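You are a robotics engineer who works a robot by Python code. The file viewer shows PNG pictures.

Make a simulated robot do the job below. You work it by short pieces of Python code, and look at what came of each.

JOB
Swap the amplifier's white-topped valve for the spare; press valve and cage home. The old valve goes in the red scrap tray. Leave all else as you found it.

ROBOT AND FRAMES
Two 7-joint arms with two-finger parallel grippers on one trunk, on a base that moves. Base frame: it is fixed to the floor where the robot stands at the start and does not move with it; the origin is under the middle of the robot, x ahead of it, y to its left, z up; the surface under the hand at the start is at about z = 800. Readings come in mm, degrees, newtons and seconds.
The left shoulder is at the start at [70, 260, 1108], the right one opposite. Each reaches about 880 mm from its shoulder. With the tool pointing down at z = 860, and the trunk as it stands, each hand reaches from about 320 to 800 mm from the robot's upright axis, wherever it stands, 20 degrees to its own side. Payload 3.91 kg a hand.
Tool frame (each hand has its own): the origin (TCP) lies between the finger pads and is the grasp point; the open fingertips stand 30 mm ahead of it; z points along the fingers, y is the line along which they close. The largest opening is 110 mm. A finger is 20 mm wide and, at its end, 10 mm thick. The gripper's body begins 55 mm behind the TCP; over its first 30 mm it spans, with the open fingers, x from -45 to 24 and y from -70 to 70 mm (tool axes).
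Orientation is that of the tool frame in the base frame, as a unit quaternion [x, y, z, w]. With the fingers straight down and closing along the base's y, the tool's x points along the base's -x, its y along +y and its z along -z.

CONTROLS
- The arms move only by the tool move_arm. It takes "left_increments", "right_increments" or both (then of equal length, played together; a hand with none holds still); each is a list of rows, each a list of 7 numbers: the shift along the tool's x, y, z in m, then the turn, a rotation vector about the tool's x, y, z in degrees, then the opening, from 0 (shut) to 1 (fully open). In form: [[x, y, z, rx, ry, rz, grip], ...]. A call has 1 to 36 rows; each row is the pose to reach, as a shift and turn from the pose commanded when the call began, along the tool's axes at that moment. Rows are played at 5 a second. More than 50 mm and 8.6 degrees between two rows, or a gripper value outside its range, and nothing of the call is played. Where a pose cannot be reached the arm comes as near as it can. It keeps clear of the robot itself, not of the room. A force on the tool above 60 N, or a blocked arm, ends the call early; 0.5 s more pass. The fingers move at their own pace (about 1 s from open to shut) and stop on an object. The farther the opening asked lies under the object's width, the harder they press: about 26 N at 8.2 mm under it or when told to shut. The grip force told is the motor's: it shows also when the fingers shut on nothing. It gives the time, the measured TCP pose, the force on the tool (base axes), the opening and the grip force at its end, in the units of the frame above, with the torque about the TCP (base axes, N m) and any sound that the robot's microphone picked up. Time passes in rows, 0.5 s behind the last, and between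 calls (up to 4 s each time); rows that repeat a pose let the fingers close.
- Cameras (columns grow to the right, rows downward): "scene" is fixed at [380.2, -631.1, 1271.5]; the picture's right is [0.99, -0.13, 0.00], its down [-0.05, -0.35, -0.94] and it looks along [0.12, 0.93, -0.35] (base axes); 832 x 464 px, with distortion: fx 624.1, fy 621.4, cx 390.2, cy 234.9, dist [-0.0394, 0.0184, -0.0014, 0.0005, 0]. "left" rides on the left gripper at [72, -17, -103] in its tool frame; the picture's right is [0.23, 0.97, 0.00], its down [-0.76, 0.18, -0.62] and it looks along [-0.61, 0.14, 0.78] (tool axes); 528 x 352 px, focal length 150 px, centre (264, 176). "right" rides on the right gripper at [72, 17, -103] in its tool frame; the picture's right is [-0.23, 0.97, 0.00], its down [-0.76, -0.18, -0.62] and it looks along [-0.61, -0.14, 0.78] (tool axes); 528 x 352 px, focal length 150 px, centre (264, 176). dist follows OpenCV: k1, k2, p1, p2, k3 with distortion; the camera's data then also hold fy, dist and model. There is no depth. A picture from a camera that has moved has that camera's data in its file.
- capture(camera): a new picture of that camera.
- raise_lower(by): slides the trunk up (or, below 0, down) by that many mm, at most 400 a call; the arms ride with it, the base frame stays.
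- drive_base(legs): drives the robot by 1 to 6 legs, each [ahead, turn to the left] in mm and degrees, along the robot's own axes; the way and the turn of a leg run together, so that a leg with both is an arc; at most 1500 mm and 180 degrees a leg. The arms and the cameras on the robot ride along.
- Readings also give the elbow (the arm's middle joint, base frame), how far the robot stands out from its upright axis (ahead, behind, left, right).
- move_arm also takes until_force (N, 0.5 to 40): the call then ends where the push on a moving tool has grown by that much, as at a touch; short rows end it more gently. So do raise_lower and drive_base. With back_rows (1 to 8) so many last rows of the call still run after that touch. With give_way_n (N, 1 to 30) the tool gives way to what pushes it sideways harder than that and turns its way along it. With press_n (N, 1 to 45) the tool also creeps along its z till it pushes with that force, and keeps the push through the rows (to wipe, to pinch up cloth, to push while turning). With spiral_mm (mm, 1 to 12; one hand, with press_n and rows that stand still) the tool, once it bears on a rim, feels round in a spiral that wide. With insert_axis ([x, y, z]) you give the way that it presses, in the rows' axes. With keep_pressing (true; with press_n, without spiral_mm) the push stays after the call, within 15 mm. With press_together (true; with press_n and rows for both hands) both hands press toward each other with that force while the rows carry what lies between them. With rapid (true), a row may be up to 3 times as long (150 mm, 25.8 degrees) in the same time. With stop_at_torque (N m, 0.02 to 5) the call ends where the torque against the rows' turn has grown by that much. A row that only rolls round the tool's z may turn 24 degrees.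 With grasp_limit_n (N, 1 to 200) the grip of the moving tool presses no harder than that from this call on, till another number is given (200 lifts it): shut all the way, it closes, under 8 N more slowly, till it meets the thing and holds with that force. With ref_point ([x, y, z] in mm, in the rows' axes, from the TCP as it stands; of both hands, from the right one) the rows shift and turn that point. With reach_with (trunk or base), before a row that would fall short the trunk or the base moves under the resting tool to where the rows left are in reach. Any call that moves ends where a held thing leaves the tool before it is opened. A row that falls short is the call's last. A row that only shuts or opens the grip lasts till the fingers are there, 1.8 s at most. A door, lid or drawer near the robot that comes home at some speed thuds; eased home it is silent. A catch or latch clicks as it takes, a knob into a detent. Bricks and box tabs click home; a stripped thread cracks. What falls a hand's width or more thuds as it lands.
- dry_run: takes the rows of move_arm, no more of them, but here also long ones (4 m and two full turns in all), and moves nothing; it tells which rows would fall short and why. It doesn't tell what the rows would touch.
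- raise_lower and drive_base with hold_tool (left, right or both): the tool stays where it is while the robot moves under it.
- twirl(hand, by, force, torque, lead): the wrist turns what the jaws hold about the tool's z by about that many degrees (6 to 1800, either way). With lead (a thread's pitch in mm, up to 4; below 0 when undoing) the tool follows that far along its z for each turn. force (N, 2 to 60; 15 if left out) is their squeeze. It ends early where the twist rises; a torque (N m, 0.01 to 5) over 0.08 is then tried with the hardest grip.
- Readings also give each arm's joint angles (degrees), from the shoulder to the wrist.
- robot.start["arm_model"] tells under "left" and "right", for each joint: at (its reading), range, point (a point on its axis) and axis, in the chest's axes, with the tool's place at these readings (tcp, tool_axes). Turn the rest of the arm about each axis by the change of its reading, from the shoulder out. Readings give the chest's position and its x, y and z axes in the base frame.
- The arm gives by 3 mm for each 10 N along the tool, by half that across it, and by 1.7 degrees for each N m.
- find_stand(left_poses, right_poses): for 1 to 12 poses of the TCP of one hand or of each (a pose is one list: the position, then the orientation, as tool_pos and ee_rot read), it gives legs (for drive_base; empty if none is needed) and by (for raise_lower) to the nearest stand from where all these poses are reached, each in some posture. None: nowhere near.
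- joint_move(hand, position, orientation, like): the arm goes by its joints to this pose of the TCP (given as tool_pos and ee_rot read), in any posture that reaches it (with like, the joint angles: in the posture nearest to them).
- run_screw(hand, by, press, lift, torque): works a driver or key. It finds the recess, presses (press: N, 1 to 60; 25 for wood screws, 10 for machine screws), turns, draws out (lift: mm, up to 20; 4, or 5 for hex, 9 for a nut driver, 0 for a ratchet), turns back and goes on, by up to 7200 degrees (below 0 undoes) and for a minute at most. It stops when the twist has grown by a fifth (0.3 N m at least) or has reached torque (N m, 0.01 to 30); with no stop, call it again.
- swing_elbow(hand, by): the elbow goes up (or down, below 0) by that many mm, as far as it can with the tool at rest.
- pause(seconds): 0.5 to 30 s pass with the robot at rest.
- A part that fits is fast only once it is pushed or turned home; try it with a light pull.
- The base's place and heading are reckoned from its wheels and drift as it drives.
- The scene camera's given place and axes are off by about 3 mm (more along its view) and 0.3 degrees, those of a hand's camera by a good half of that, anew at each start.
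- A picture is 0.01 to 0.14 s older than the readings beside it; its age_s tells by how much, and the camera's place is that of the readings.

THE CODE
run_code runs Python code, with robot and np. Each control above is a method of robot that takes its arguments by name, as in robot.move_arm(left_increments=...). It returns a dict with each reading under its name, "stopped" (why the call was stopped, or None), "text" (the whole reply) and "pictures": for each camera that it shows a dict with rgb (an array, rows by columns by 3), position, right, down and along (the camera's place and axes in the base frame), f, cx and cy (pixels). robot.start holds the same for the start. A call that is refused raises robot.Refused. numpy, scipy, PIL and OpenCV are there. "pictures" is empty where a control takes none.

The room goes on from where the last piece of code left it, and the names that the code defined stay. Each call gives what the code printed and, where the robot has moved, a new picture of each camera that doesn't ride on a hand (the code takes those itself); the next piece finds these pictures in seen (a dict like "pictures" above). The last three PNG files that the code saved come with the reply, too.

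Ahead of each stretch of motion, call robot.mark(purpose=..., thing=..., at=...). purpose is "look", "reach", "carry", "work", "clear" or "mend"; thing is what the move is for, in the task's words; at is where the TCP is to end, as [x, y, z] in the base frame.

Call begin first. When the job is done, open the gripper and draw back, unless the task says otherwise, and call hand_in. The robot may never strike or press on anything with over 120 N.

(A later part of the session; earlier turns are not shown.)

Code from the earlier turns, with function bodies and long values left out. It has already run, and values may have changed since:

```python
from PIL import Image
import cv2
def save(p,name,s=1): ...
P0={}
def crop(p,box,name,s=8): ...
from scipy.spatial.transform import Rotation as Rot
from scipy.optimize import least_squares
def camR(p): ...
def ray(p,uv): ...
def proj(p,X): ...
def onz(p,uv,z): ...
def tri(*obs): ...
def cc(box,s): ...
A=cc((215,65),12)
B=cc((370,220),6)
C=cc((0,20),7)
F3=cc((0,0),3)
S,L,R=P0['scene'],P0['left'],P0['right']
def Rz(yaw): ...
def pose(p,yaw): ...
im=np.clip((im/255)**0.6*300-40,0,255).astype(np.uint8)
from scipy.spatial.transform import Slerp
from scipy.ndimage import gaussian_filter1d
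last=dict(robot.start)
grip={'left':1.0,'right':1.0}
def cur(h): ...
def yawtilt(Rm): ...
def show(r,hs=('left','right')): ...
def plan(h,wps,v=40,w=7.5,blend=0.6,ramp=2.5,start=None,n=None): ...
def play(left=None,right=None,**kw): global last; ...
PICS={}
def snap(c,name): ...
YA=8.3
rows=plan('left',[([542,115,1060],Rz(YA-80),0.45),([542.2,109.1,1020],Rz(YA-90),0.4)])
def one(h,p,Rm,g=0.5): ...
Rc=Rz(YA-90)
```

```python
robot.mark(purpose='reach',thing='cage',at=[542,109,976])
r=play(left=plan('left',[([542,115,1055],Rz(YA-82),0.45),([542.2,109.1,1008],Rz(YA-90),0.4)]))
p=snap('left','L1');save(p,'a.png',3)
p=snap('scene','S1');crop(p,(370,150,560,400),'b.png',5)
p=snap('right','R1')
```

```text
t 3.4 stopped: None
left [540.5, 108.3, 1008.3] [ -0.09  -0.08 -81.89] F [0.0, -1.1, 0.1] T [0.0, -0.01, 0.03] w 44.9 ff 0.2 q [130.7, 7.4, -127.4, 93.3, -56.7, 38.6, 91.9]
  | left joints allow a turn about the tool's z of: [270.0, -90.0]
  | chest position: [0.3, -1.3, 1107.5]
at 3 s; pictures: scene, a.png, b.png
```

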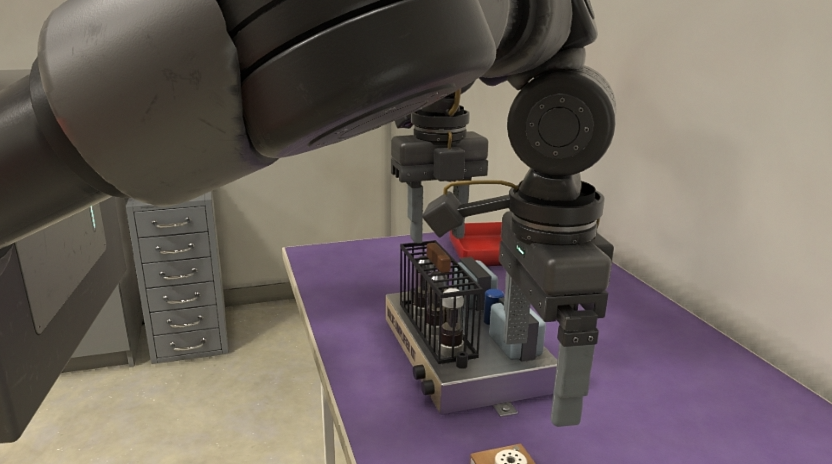

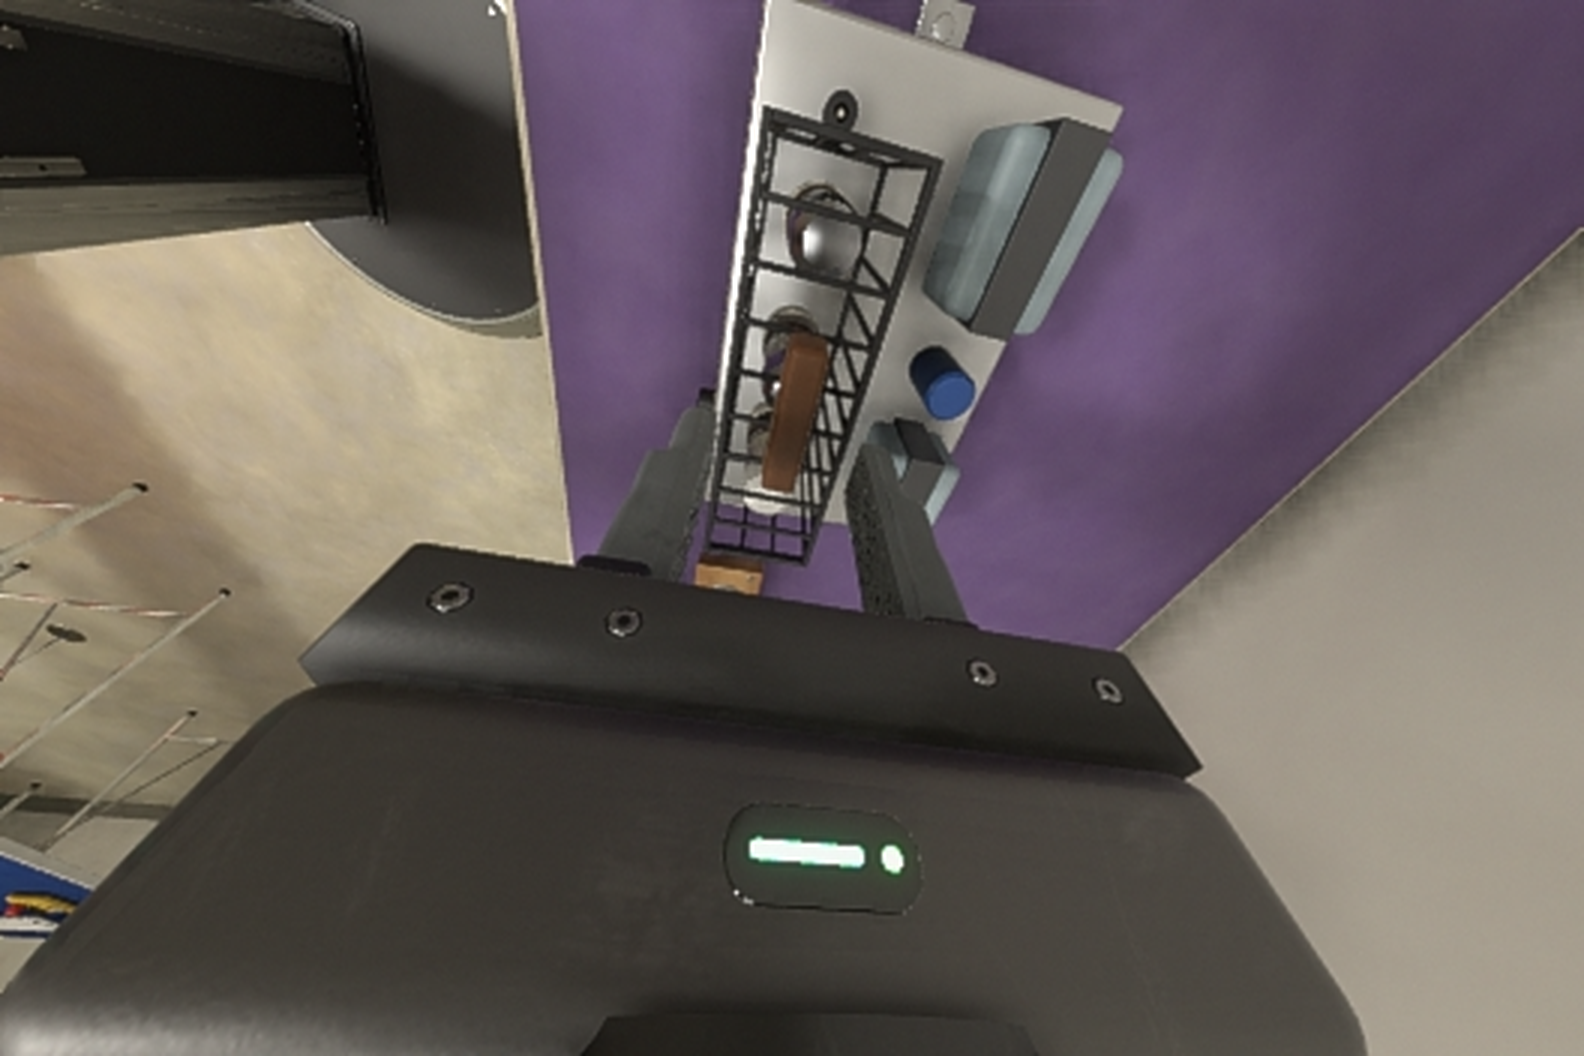

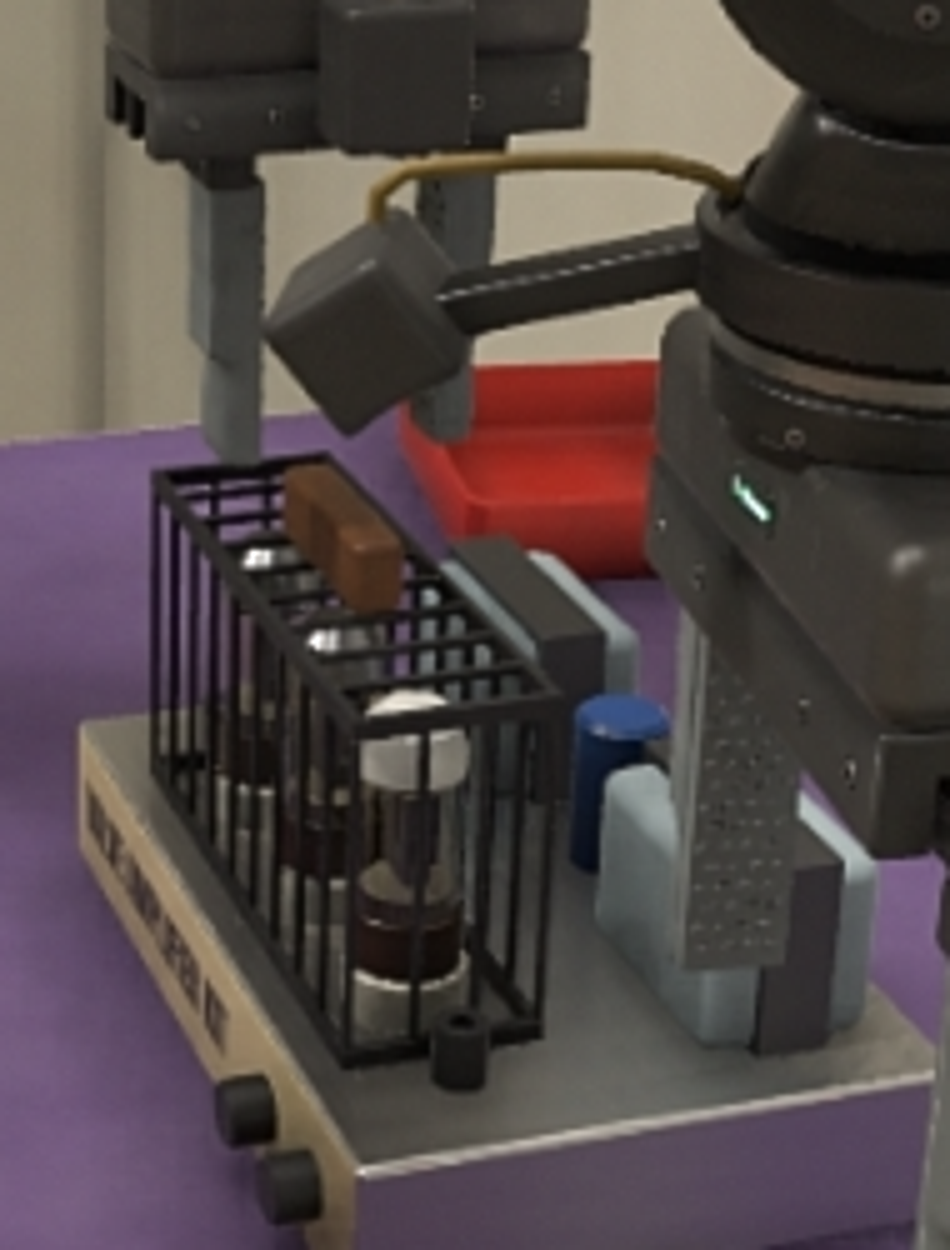

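```python
from PIL import ImageDraw
def ortho(p,c,z,half=(40,40),s=10,yaw=0,name=None,grid=10,gam=1.0):
    # picture: right = local +x, up = local +y
    W,H=int(2*half[0]*s),int(2*half[1]*s)
    xs=(np.arange(W)+0.5)/s-half[0];ys=half[1]-(np.arange(H)+0.5)/s
    X,Y=np.meshgrid(xs,ys);a=np.radians(yaw)
    Pw=np.stack([c[0]+X*np.cos(a)-Y*np.sin(a),c[1]+X*np.sin(a)+Y*np.cos(a),np.full_like(X,z)],-1).reshape(-1,3)
    uv=fproj(p,Pw).reshape(H,W,2).astype(np.float32)
    im=cv2.remap(p['rgb'],uv[...,0],uv[...,1],cv2.INTER_CUBIC)
    if gam!=1: im=(255*(im/255.)**gam).astype(np.uint8)
    im=Image.fromarray(im);d=ImageDraw.Draw(im)
    if grid:
        for gx in np.arange(-(half[0]//grid)*grid,half[0]+1,grid):
            for gy in np.arange(-(half[1]//grid)*grid,half[1]+1,grid):
                u,v=(gx+half[0])*s,(half[1]-gy)*s;k=8 if gx==0 and gy==0 else 2
                d.line([u-k,v,u+k,v],fill=(0,255,0));d.line([u,v-k,u,v+k],fill=(0,255,0))
    if name: im.save(name)
    return im
def fproj(p,X):
    Xc=(np.atleast_2d(X)-np.array(p['position']))@camR(p).T
    x=Xc[:,0]/Xc[:,2];y=Xc[:,1]/Xc[:,2]
    if 'dist' in p:
        k1,k2,p1,p2,k3=p['dist'];r2=x*x+y*y;k=1+k1*r2+k2*r2*r2
        x,y=x*k+2*p1*x*y+p2*(r2+2*x*x),y*k+p1*(r2+2*y*y)+2*p2*x*y
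    return np.stack([p['f']*x+p['cx'],p.get('fy',p['f'])*y+p['cy']],1)
def hcat(ims,name):
    W=sum(i.width for i in ims);H=max(i.height for i in ims);o=Image.new('RGB',(W,H));x=0
    for i in ims:o.paste(i,(x,0));x+=i.width
    o.save(name)
c0=(542.2,109.1)
hcat([ortho(PICS[k],c0,963,(20,40),10,YA) for k in('L1','L0','S1')],'a.png')
hcat([ortho(PICS[k],c0,942,(40,100),6,YA) for k in('L1','L0','S1')],'b.png')
crop(PICS['L1'],(220,0,380,200),'c.png',7)
```

```text
at 3 s; pictures: a.png, b.png, c.png
```

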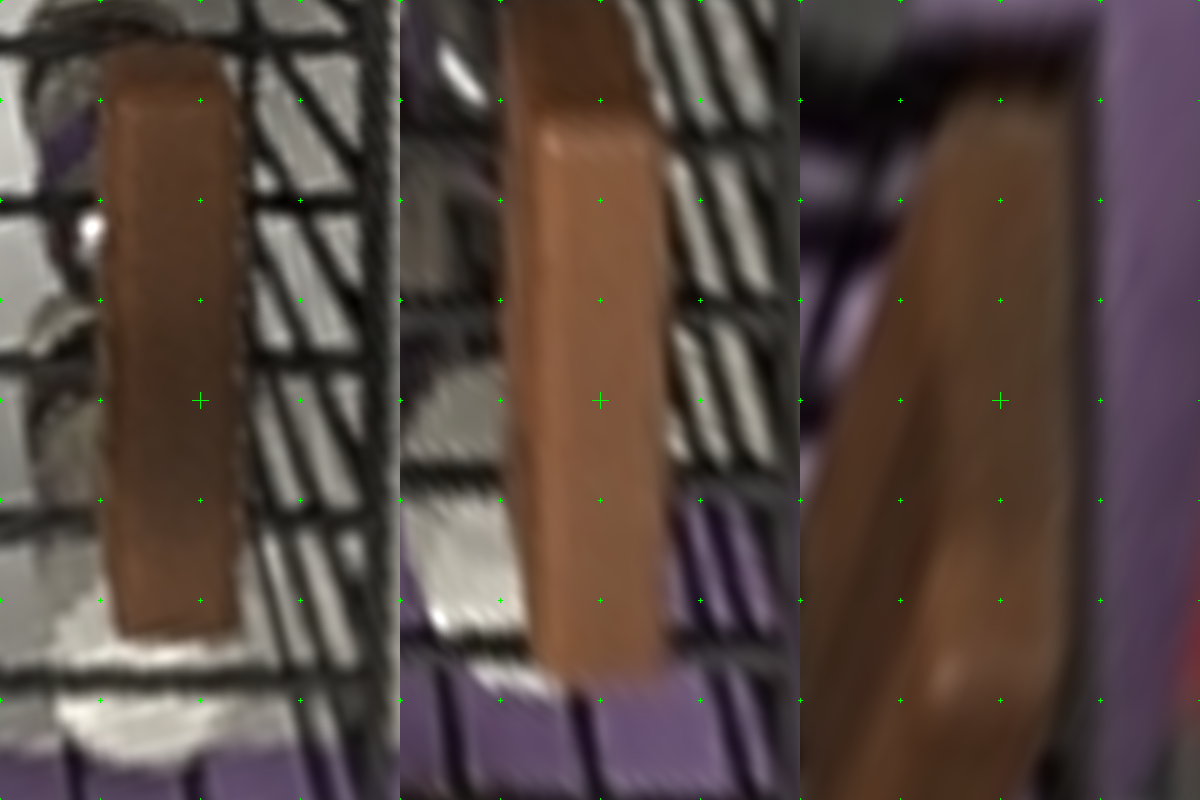

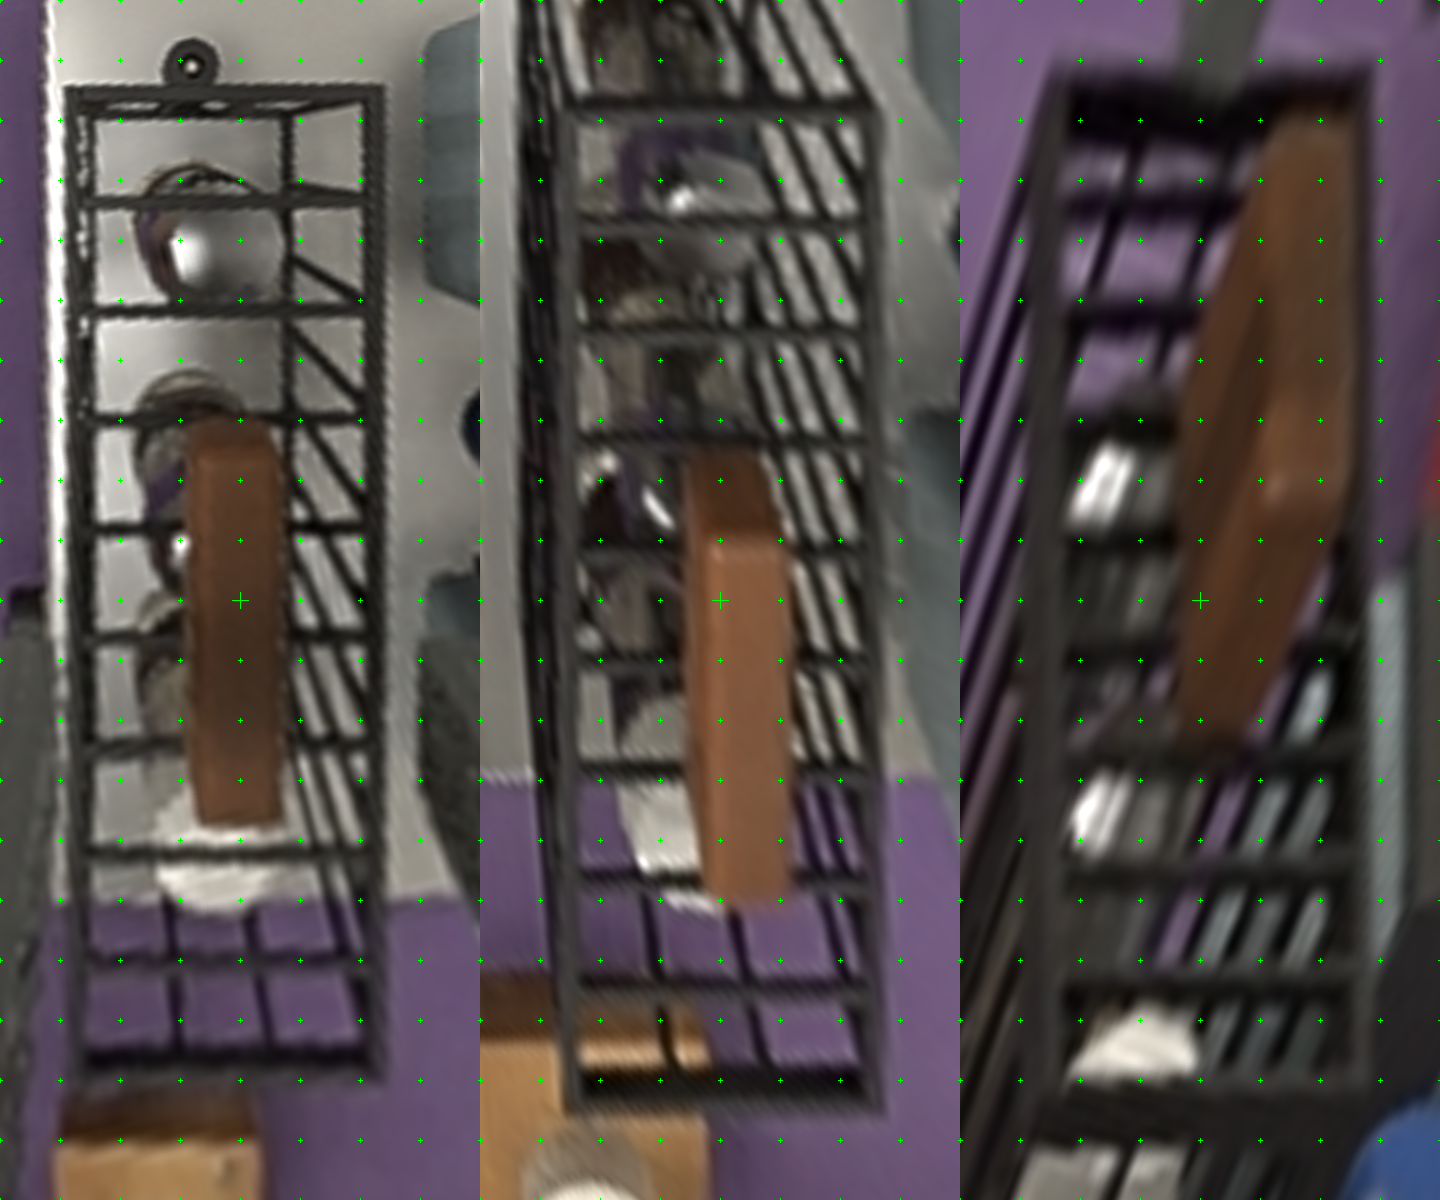

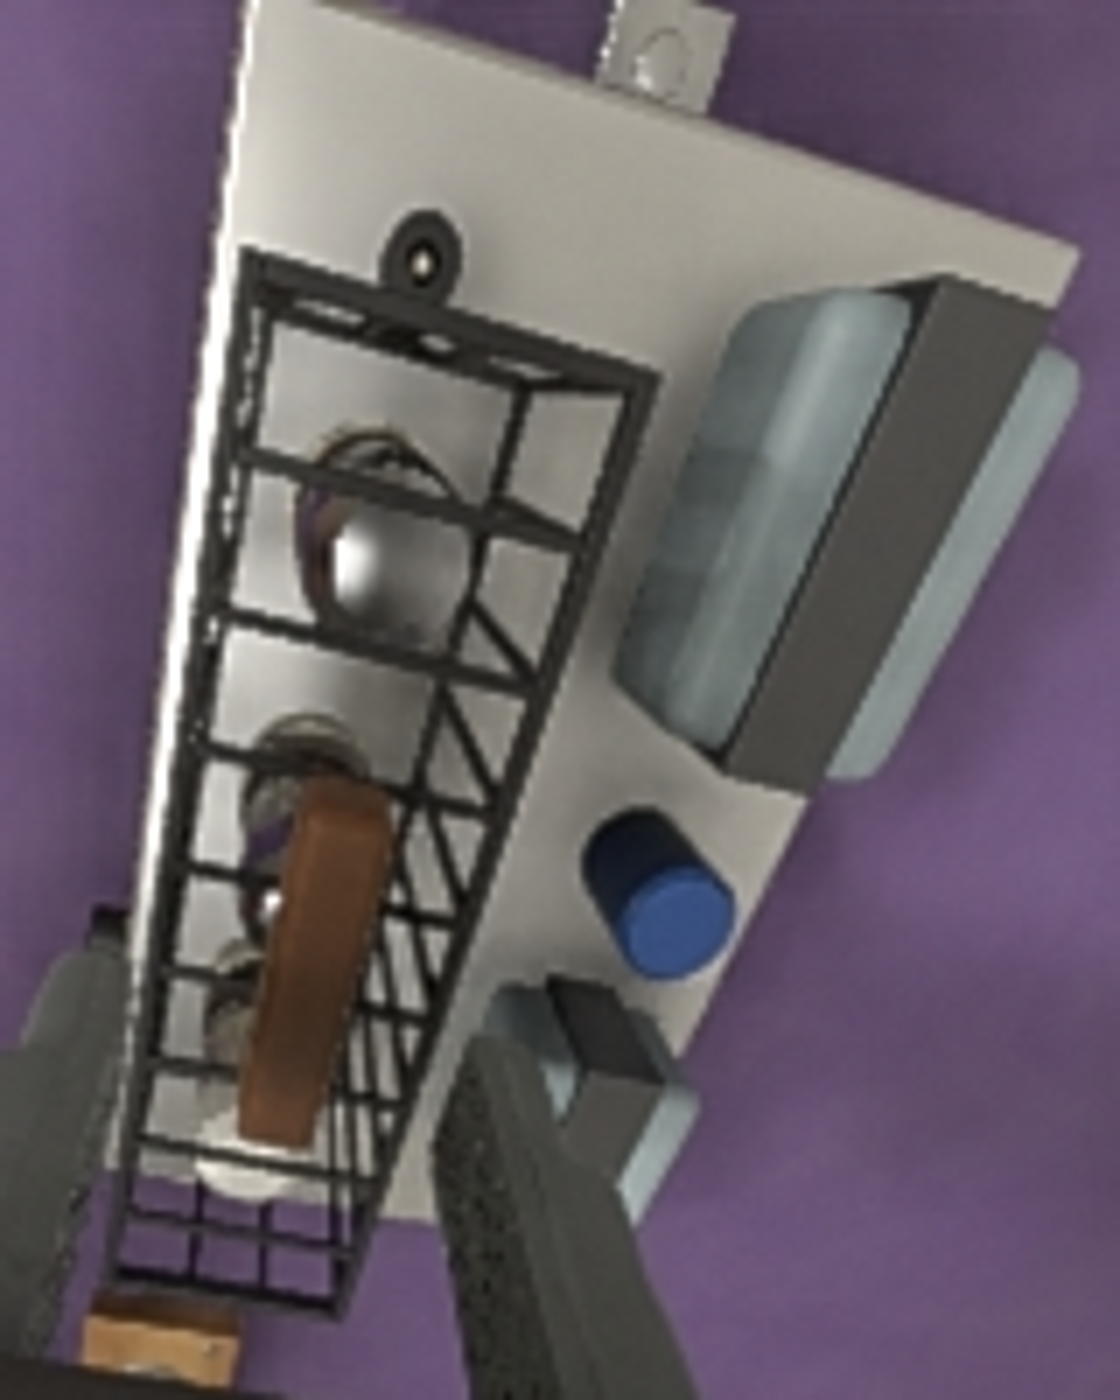

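```python
def oc(k,c,z,half,s,yaw,off=0):
    def f(u,v):
        x=(u-off)/s-half[0];y=half[1]-v/s;a=np.radians(yaw)
        return tuple(fproj(PICS[k] if isinstance(k,str) else k,np.array([[c[0]+x*np.cos(a)-y*np.sin(a),c[1]+x*np.sin(a)+y*np.cos(a),z]]))[0])
    return f
o1=oc('L1',c0,942,(40,100),6,YA);o0=oc('L0',c0,942,(40,100),6,YA,480);os_=oc('S1',c0,942,(40,100),6,YA,960)
D=cc((220,0),7);E=cc((360,0),8)
OBS={
'cFL':[('L1',o1(67,87)),('L0',o0(563,102)),('S0',B(183,147))],
'cBL':[('L1',o1(385,86)),('L0',o0(880,102)),('S0',B(394,122))],
'cFR':[('L1',o1(70,1080)),('L0',o0(565,1113)),('S0',B(418,450))],
'cBR':[('L1',o1(386,1080)),('L0',o0(884,1113)),('S0',B(678,412)),('R0',E(1060,845))],
'slL':[('L1',D(424,258)),('L0',C(1330,447))],
'slR':[('S0',B(555,805)),('R0',E(485,582))],
'blue':[('L1',D(677,922)),('L0',C(1043,738)),('R0',E(1142,900)),('S0',B(747,440))],
'tabL':[('L1',D(665,65)),('L0',C(1538,567))],
'tabR':[('S0',B(815,1130)),('R0',F3(1090,316))],
'chBL':[('L1',D(1082,250)),('L0',C(1497,825))],
'chFR':[('S0',B(430,988)),('L0',C(493,205)),('R0',E(252,405))],
'chFL':[('S0',B(98,455)),('L0',C(1430,292))],
'blk':[('S0',B(845,1438)),('L0',C(133,285)),('R0',A(1013,498))],
}
CAL={c:np.zeros(6) for c in('scene','left','right')}
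def fix(p,cal=None):
    if isinstance(p,str):p=PICS[p]
    e=(CAL if cal is None else cal)[p['cam']];Rm=camR(p)
    q=dict(p);q['position']=np.array(p['position'])+Rm.T@e[:3]
    R2=Rot.from_rotvec(e[3:],degrees=True).as_matrix().T@Rm
    q['right'],q['down'],q['along']=R2;return q
EXTRA=[]
def BA(verbose=True):
    global PT
    names=list(OBS);X0=np.concatenate([tri(*[(PICS[k],uv) for k,uv in OBS[n]])[0] for n in names])
    def res(x,det=False):
        cal={c:x[6*i:6*i+6] for i,c in enumerate(CAL)};out=[];F={}
        for i,n in enumerate(names):
            for k,uv in OBS[n]:
                if k not in F:F[k]=fix(k,cal)
                e=fproj(F[k],x[18+3*i:21+3*i])[0]-uv;out.append(e/0.35)
                if det and np.linalg.norm(e)>0.6:print('  ',n,k,e)
        for f in EXTRA:
            e=f(cal,{n:x[18+3*i:21+3*i] for i,n in enumerate(names)});out.append(e)
            if det:print('extra',e)
        out+=[cal['scene']/[2.5,2.5,4,.25,.25,.25],cal['left']/[1.4,1.4,2.2,.15,.15,.15],cal['right']/[1.4,1.4,2.2,.15,.15,.15]]
        return np.concatenate(out)
    s=least_squares(res,np.concatenate([np.zeros(18),X0]),loss='soft_l1',f_scale=2)
    sd=np.sqrt(np.diag(np.linalg.inv(s.jac.T@s.jac)))
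    for i,c in enumerate(CAL):CAL[c]=s.x[6*i:6*i+6];print(c,CAL[c],sd[6*i:6*i+6])
    PT={n:s.x[18+3*i:21+3*i] for i,n in enumerate(names)}
    if verbose:
        for i,n in enumerate(names):print(n,PT[n],sd[18+3*i:21+3*i])
    res(s.x,True)
BA()
cm=np.mean([PT[k] for k in('cFL','cBL','cFR','cBR')],0);print(cm,(PT['slL']+PT['slR'])/2)
d=PT['cFL']+PT['cBL']-PT['cFR']-PT['cBR'];print(np.degrees(np.arctan2(-d[0],d[1])))
# finger overlay
def overlay(p,polys,box,s,name=None,cols=None,gam=1):
    im=Image.fromarray((255*(p['rgb']/255.)**gam).astype(np.uint8)).crop(box);im=im.resize((im.width*s,im.height*s),Image.BICUBIC);d=ImageDraw.Draw(im)
    for i,X in enumerate(polys):
        uv=(fproj(p,np.array(X,float))+0.5-np.array(box[:2]))*s
        d.line([tuple(x) for x in uv],fill=(0,255,0) if cols is None else cols[i])
    if name:im.save(name)
    return im
def fingers(p,h,w):
    t,Rm=p['tcp'][h]
    return [t+Rm.apply([[10,sg*w/2,-30],[10,sg*w/2,30],[-10,sg*w/2,30],[-10,sg*w/2,-30]]) for sg in(1,-1)]
overlay(fix('L1'),fingers(PICS['L1'],'left',44.9),(190,110,340,220),9,'a.png',gam=0.7)
overlay(fix('S1'),fingers(PICS['S1'],'left',44.9)+fingers(PICS['S1'],'right',109.8),(390,170,620,440),5,'b.png',gam=0.7)
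overlay(fix('R1'),fingers(PICS['R1'],'right',109.8),(160,110,400,220),6,'c.png',gam=0.7)
```

```text
scene [ 3.06  0.45  5.96 -0.18 -0.16  0.09] [2.13 2.01 3.4  0.15 0.13 0.16]
left [ 2.3   0.77  0.53 -0.16  0.02  0.36] [0.81 0.99 1.18 0.13 0.11 0.12]
right [-0.36  0.31  0.47 -0.05  0.    0.06] [1.18 1.01 1.43 0.14 0.13 0.12]
cFL [504.7  189.61 939.27] [0.63 0.42 1.74]
cBL [557.6  197.22 939.87] [0.83 0.5  1.76]
cFR [528.1   23.26 939.57] [0.85 0.92 1.52]
cBR [581.55  30.92 940.45] [0.9  0.86 1.51]
slL [528.99 204.29 859.88] [0.74 0.48 2.44]
slR [556.15  15.88 860.15] [1.05 1.73 2.21]
blue [625.51 122.37 886.21] [1.04 0.79 1.75]
tabL [563.81 252.05 805.3 ] [0.95 0.67 2.84]
tabR [604.14 -18.94 800.41] [1.28 1.63 2.4 ]
chBL [642.23 249.88 847.56] [1.46 0.78 2.63]
chFR [524.57 -16.42 841.03] [0.87 0.96 1.74]
chFL [488.63 227.02 840.25] [0.76 0.71 2.04]
blk [ 570.51 -139.14  828.62] [1.06 1.25 1.81]
   cFR S0 [ 0.76 -0.14]
   blue L1 [-0.32  0.52]
   blue L0 [0.62 0.59]
[542.99 110.25 939.79] [542.57 110.08 860.02]
8.100837928048232
at 3 s; pictures: a.png, b.png, c.png
```

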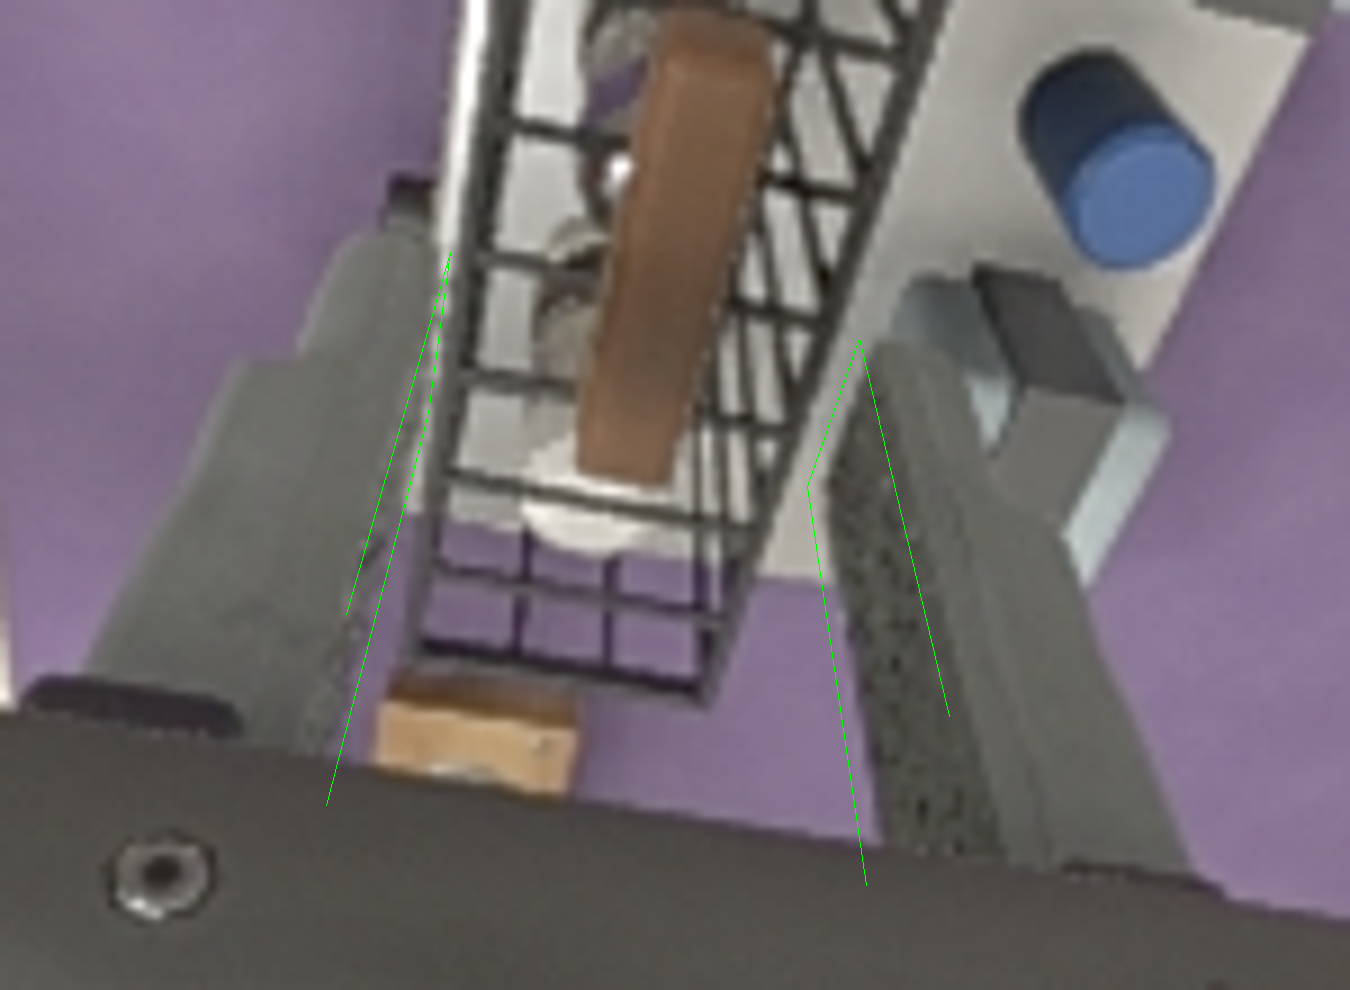

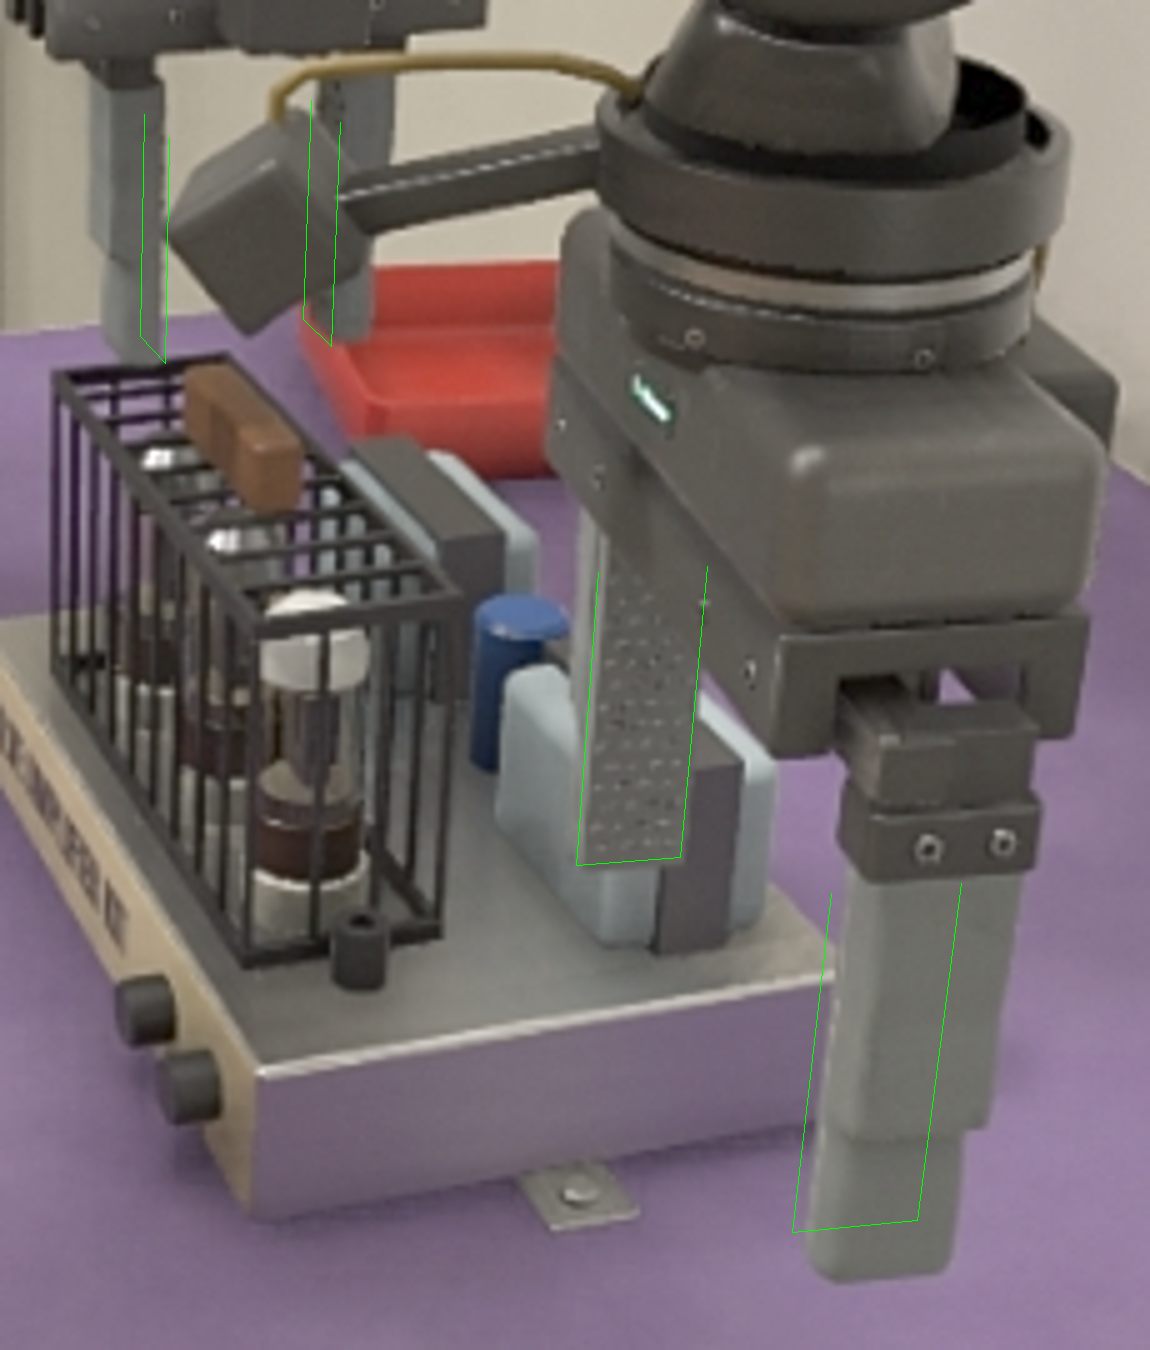

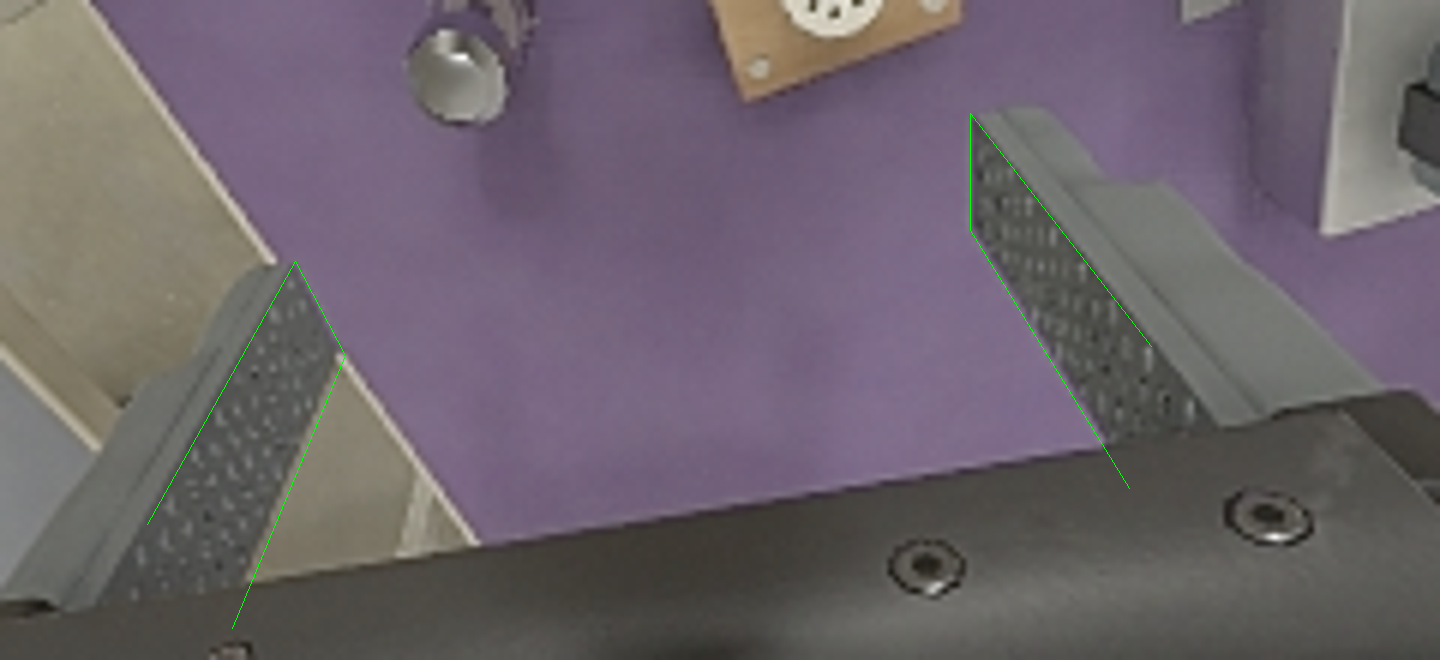

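```python
YA=8.15
rows=plan('left',[([542.6,110.2,974],Rz(YA-90),0.25)],v=15)
rows+= [rows[-1][:6]+[0.0]]
r=play(left=rows)
p=snap('left','L2');crop(p,(190,0,380,220),'a.png',5)
```

```text
t 5.4 stopped: None
left [542.9, 110.0, 974.8] [ -0.08   0.09 -81.89] F [-2.6, -0.6, 0.0] T [-0.13, 0.03, -0.07] w 13.2 ff 25.9 q [126.7, 7.9, -127.4, 94.4, -56.0, 34.1, 92.7]
  | left joints allow a turn about the tool's z of: [270.0, -80.0]
  | chest position: [0.3, -1.6, 1108.0]
at 5 s; pictures: scene, a.png
```

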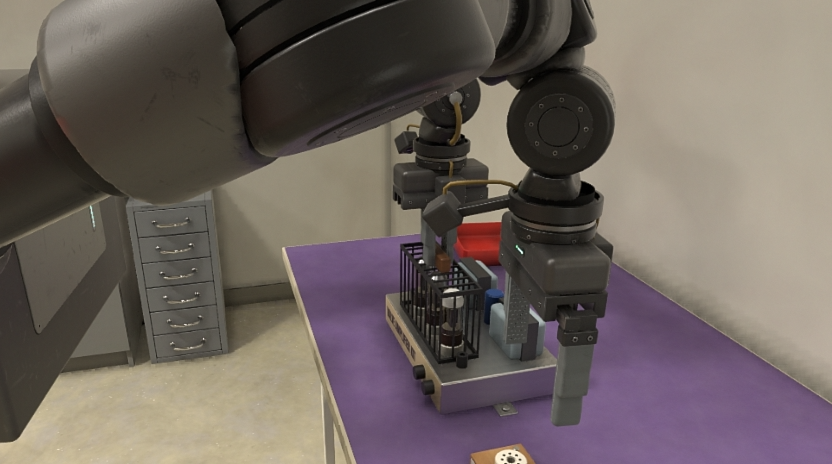

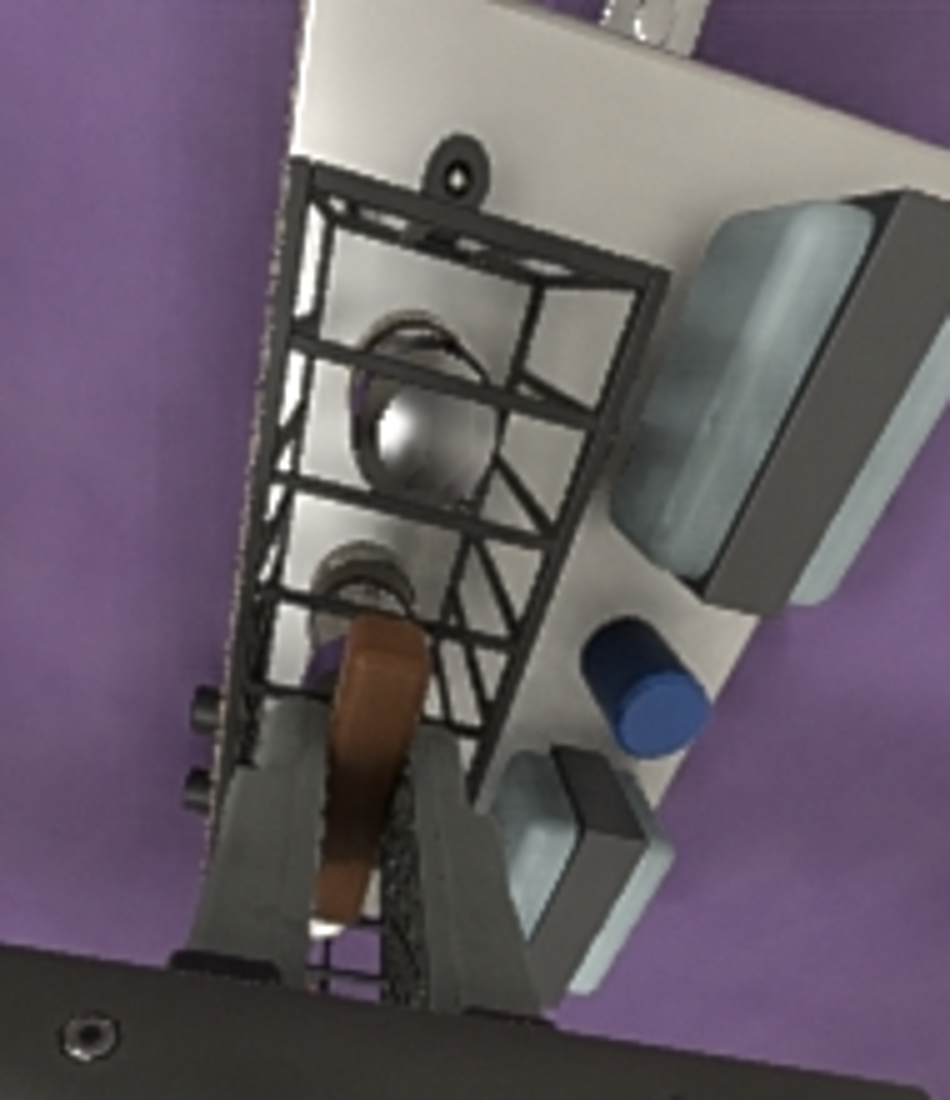

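```python
CAGE_HOME=cur('left')
robot.mark(purpose='work',thing='cage',at=[542.6,110,1085])
zs=[1.5,4,7,10,14,19,26,36,50,66,82,96,106,110]
r=play(left=[[0,-0.0003,-z/1000,0,0,0,0] for z in zs])
p=snap('left','L3');crop(p,(190,0,380,220),'a.png',5)
p=snap('scene','S3');crop(p,(370,150,560,400),'b.png',5)
p=snap('right','R3');crop(p,(360,0,528,160),'c.png',7)
```

```text
t 8.5 stopped: None
left [542.2, 111.5, 1083.3] [ -0.08   0.09 -81.89] F [0.0, 0.1, -1.8] T [0.02, 0.02, 0.0] w 13.2 ff 25.7 q [137.6, 5.6, -128.1, 86.6, -61.4, 49.1, 85.4]
  | left joints allow a turn about the tool's z of: [270.0, -90.0]
  | chest position: [0.6, -1.7, 1107.8]
  | heard: pop
at 9 s; pictures: scene, a.png, b.png, c.png
```

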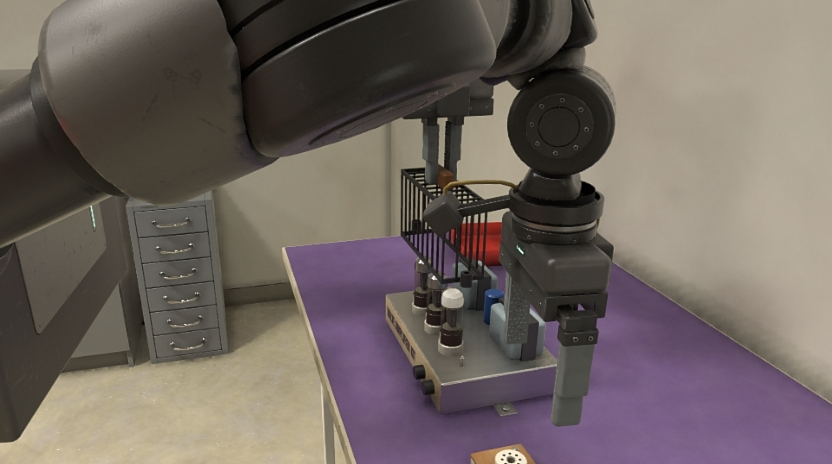

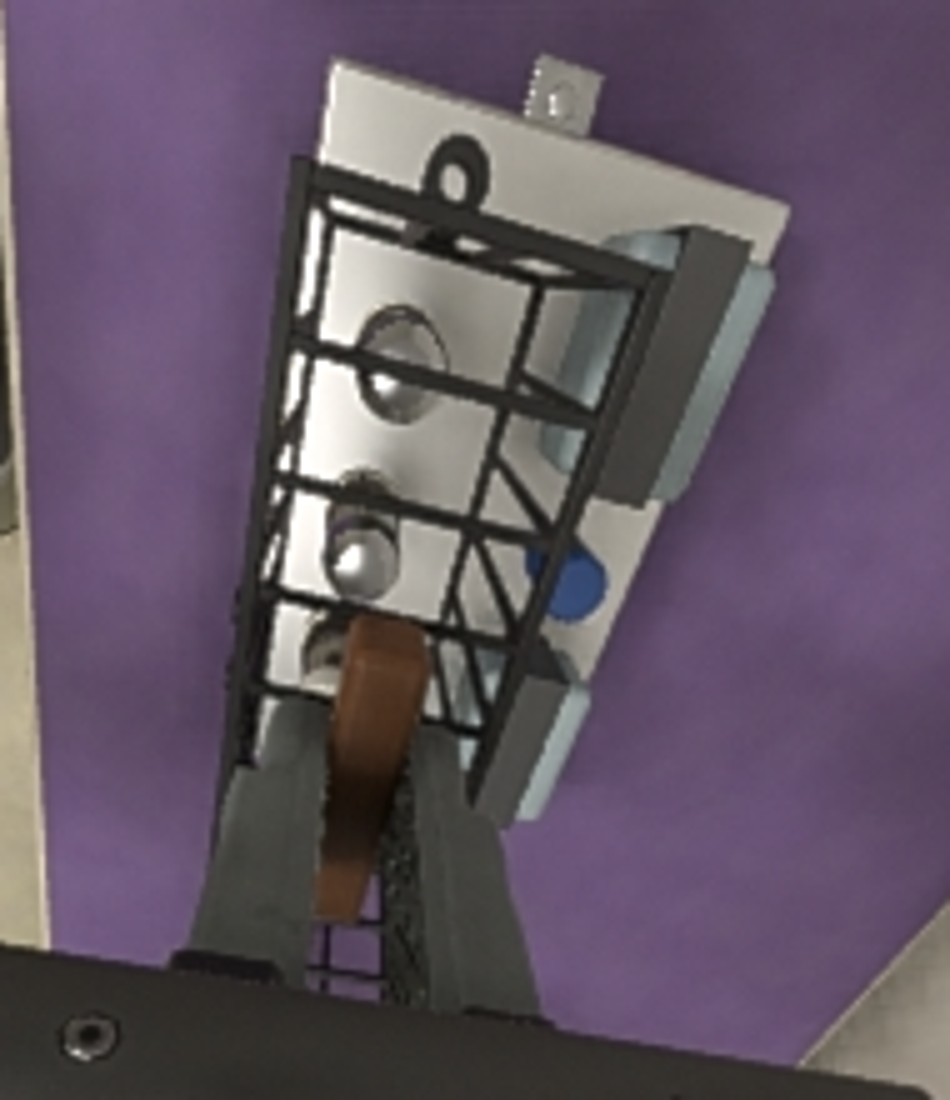

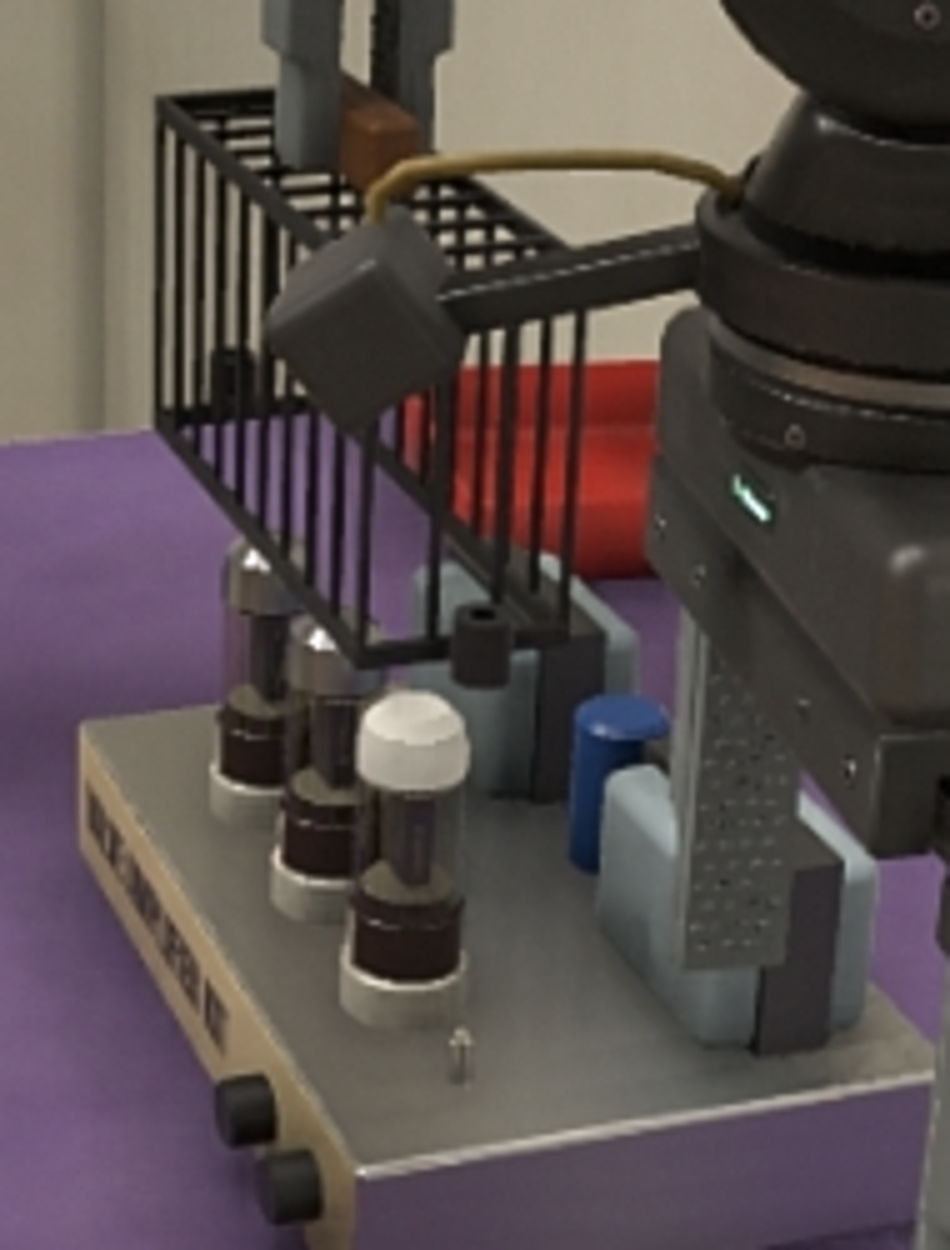

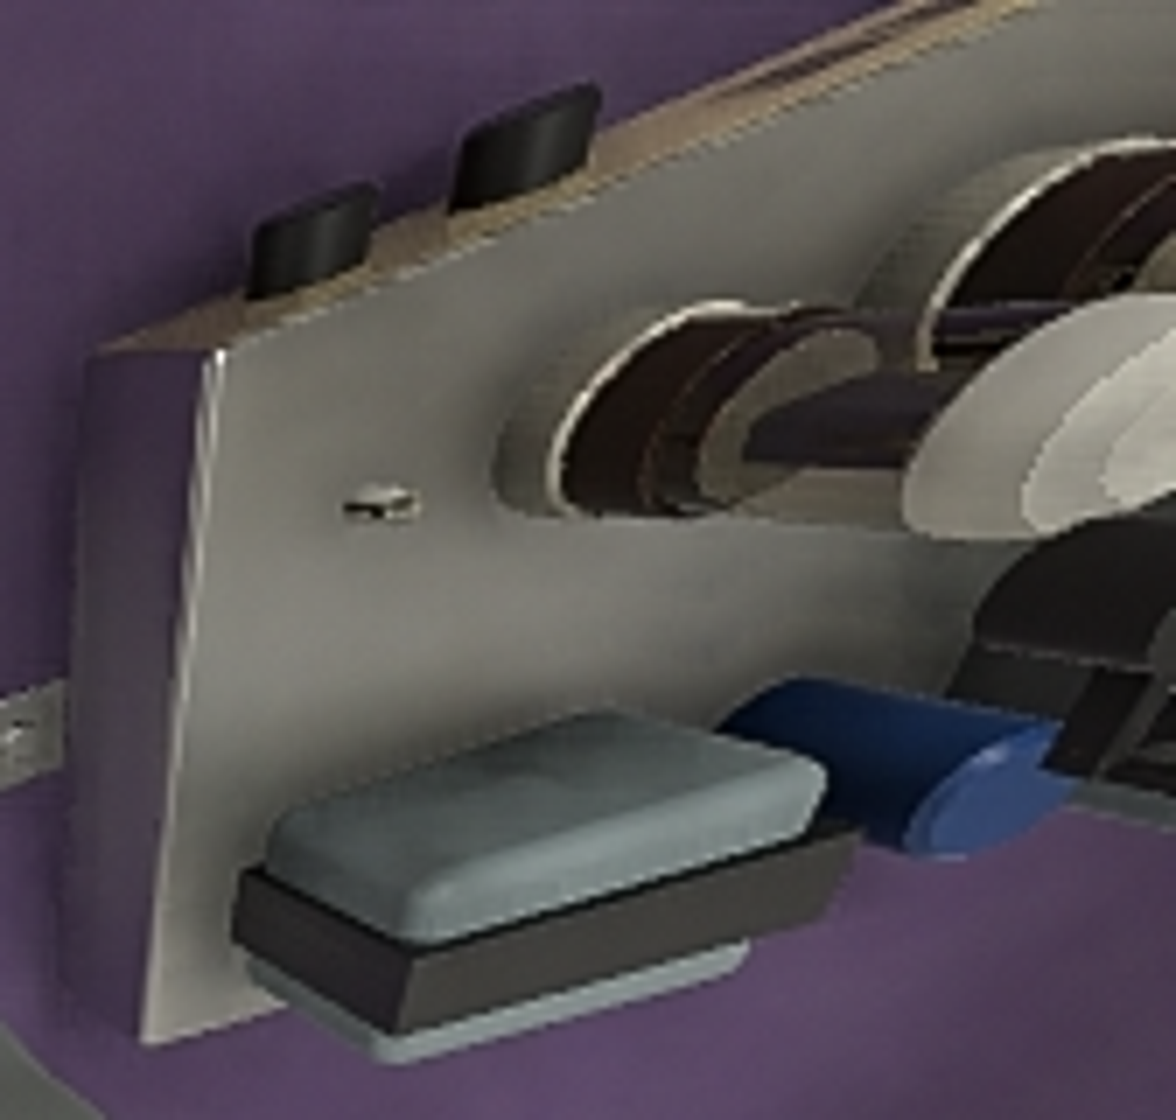

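```python
robot.mark(purpose='carry',thing='cage',at=[450,360,934])
Rc=cur('left')[1]
r=play(left=plan('left',[([465,320,1083],Rc,0),([450,360,1010],Rc,0),([450,360,943],Rc,0)]))
p=snap('left','L4');save(p,'a.png',2)
if r['stopped'] is None:
    r=play(left=[[0,0,z/1000,0,0,0,0] for z in (2,4,5.5,7,8,9,10,11,12,13,14)],until_force=2.5)
p=snap('scene','S4');crop(p,(400,240,500,380),'b.png',9)
```

```text
t 11.4 stopped: None
left [450.8, 359.5, 943.3] [ -0.15   0.17 -81.81] F [0.9, -0.4, -1.0] T [-0.01, 0.01, 0.03] w 13.2 ff 25.6 q [132.3, 47.1, -132.4, 119.8, -68.7, 19.4, 73.9]
  | left joints allow a turn about the tool's z of: [240.0, -100.0]
  | chest position: [0.6, -1.5, 1107.7]
t 14.1 stopped: None
left [451.0, 360.0, 930.8] [ -0.16   0.01 -81.81] F [0.8, -0.2, -2.2] T [0.02, 0.01, 0.0] w 13.2 ff 25.5 q [129.4, 48.0, -130.7, 119.9, -69.3, 17.3, 73.9]
  | left joints allow a turn about the tool's z of: [240.0, -90.0]
  | chest position: [0.8, -1.0, 1107.9]
at 14 s; pictures: scene, a.png, b.png
```

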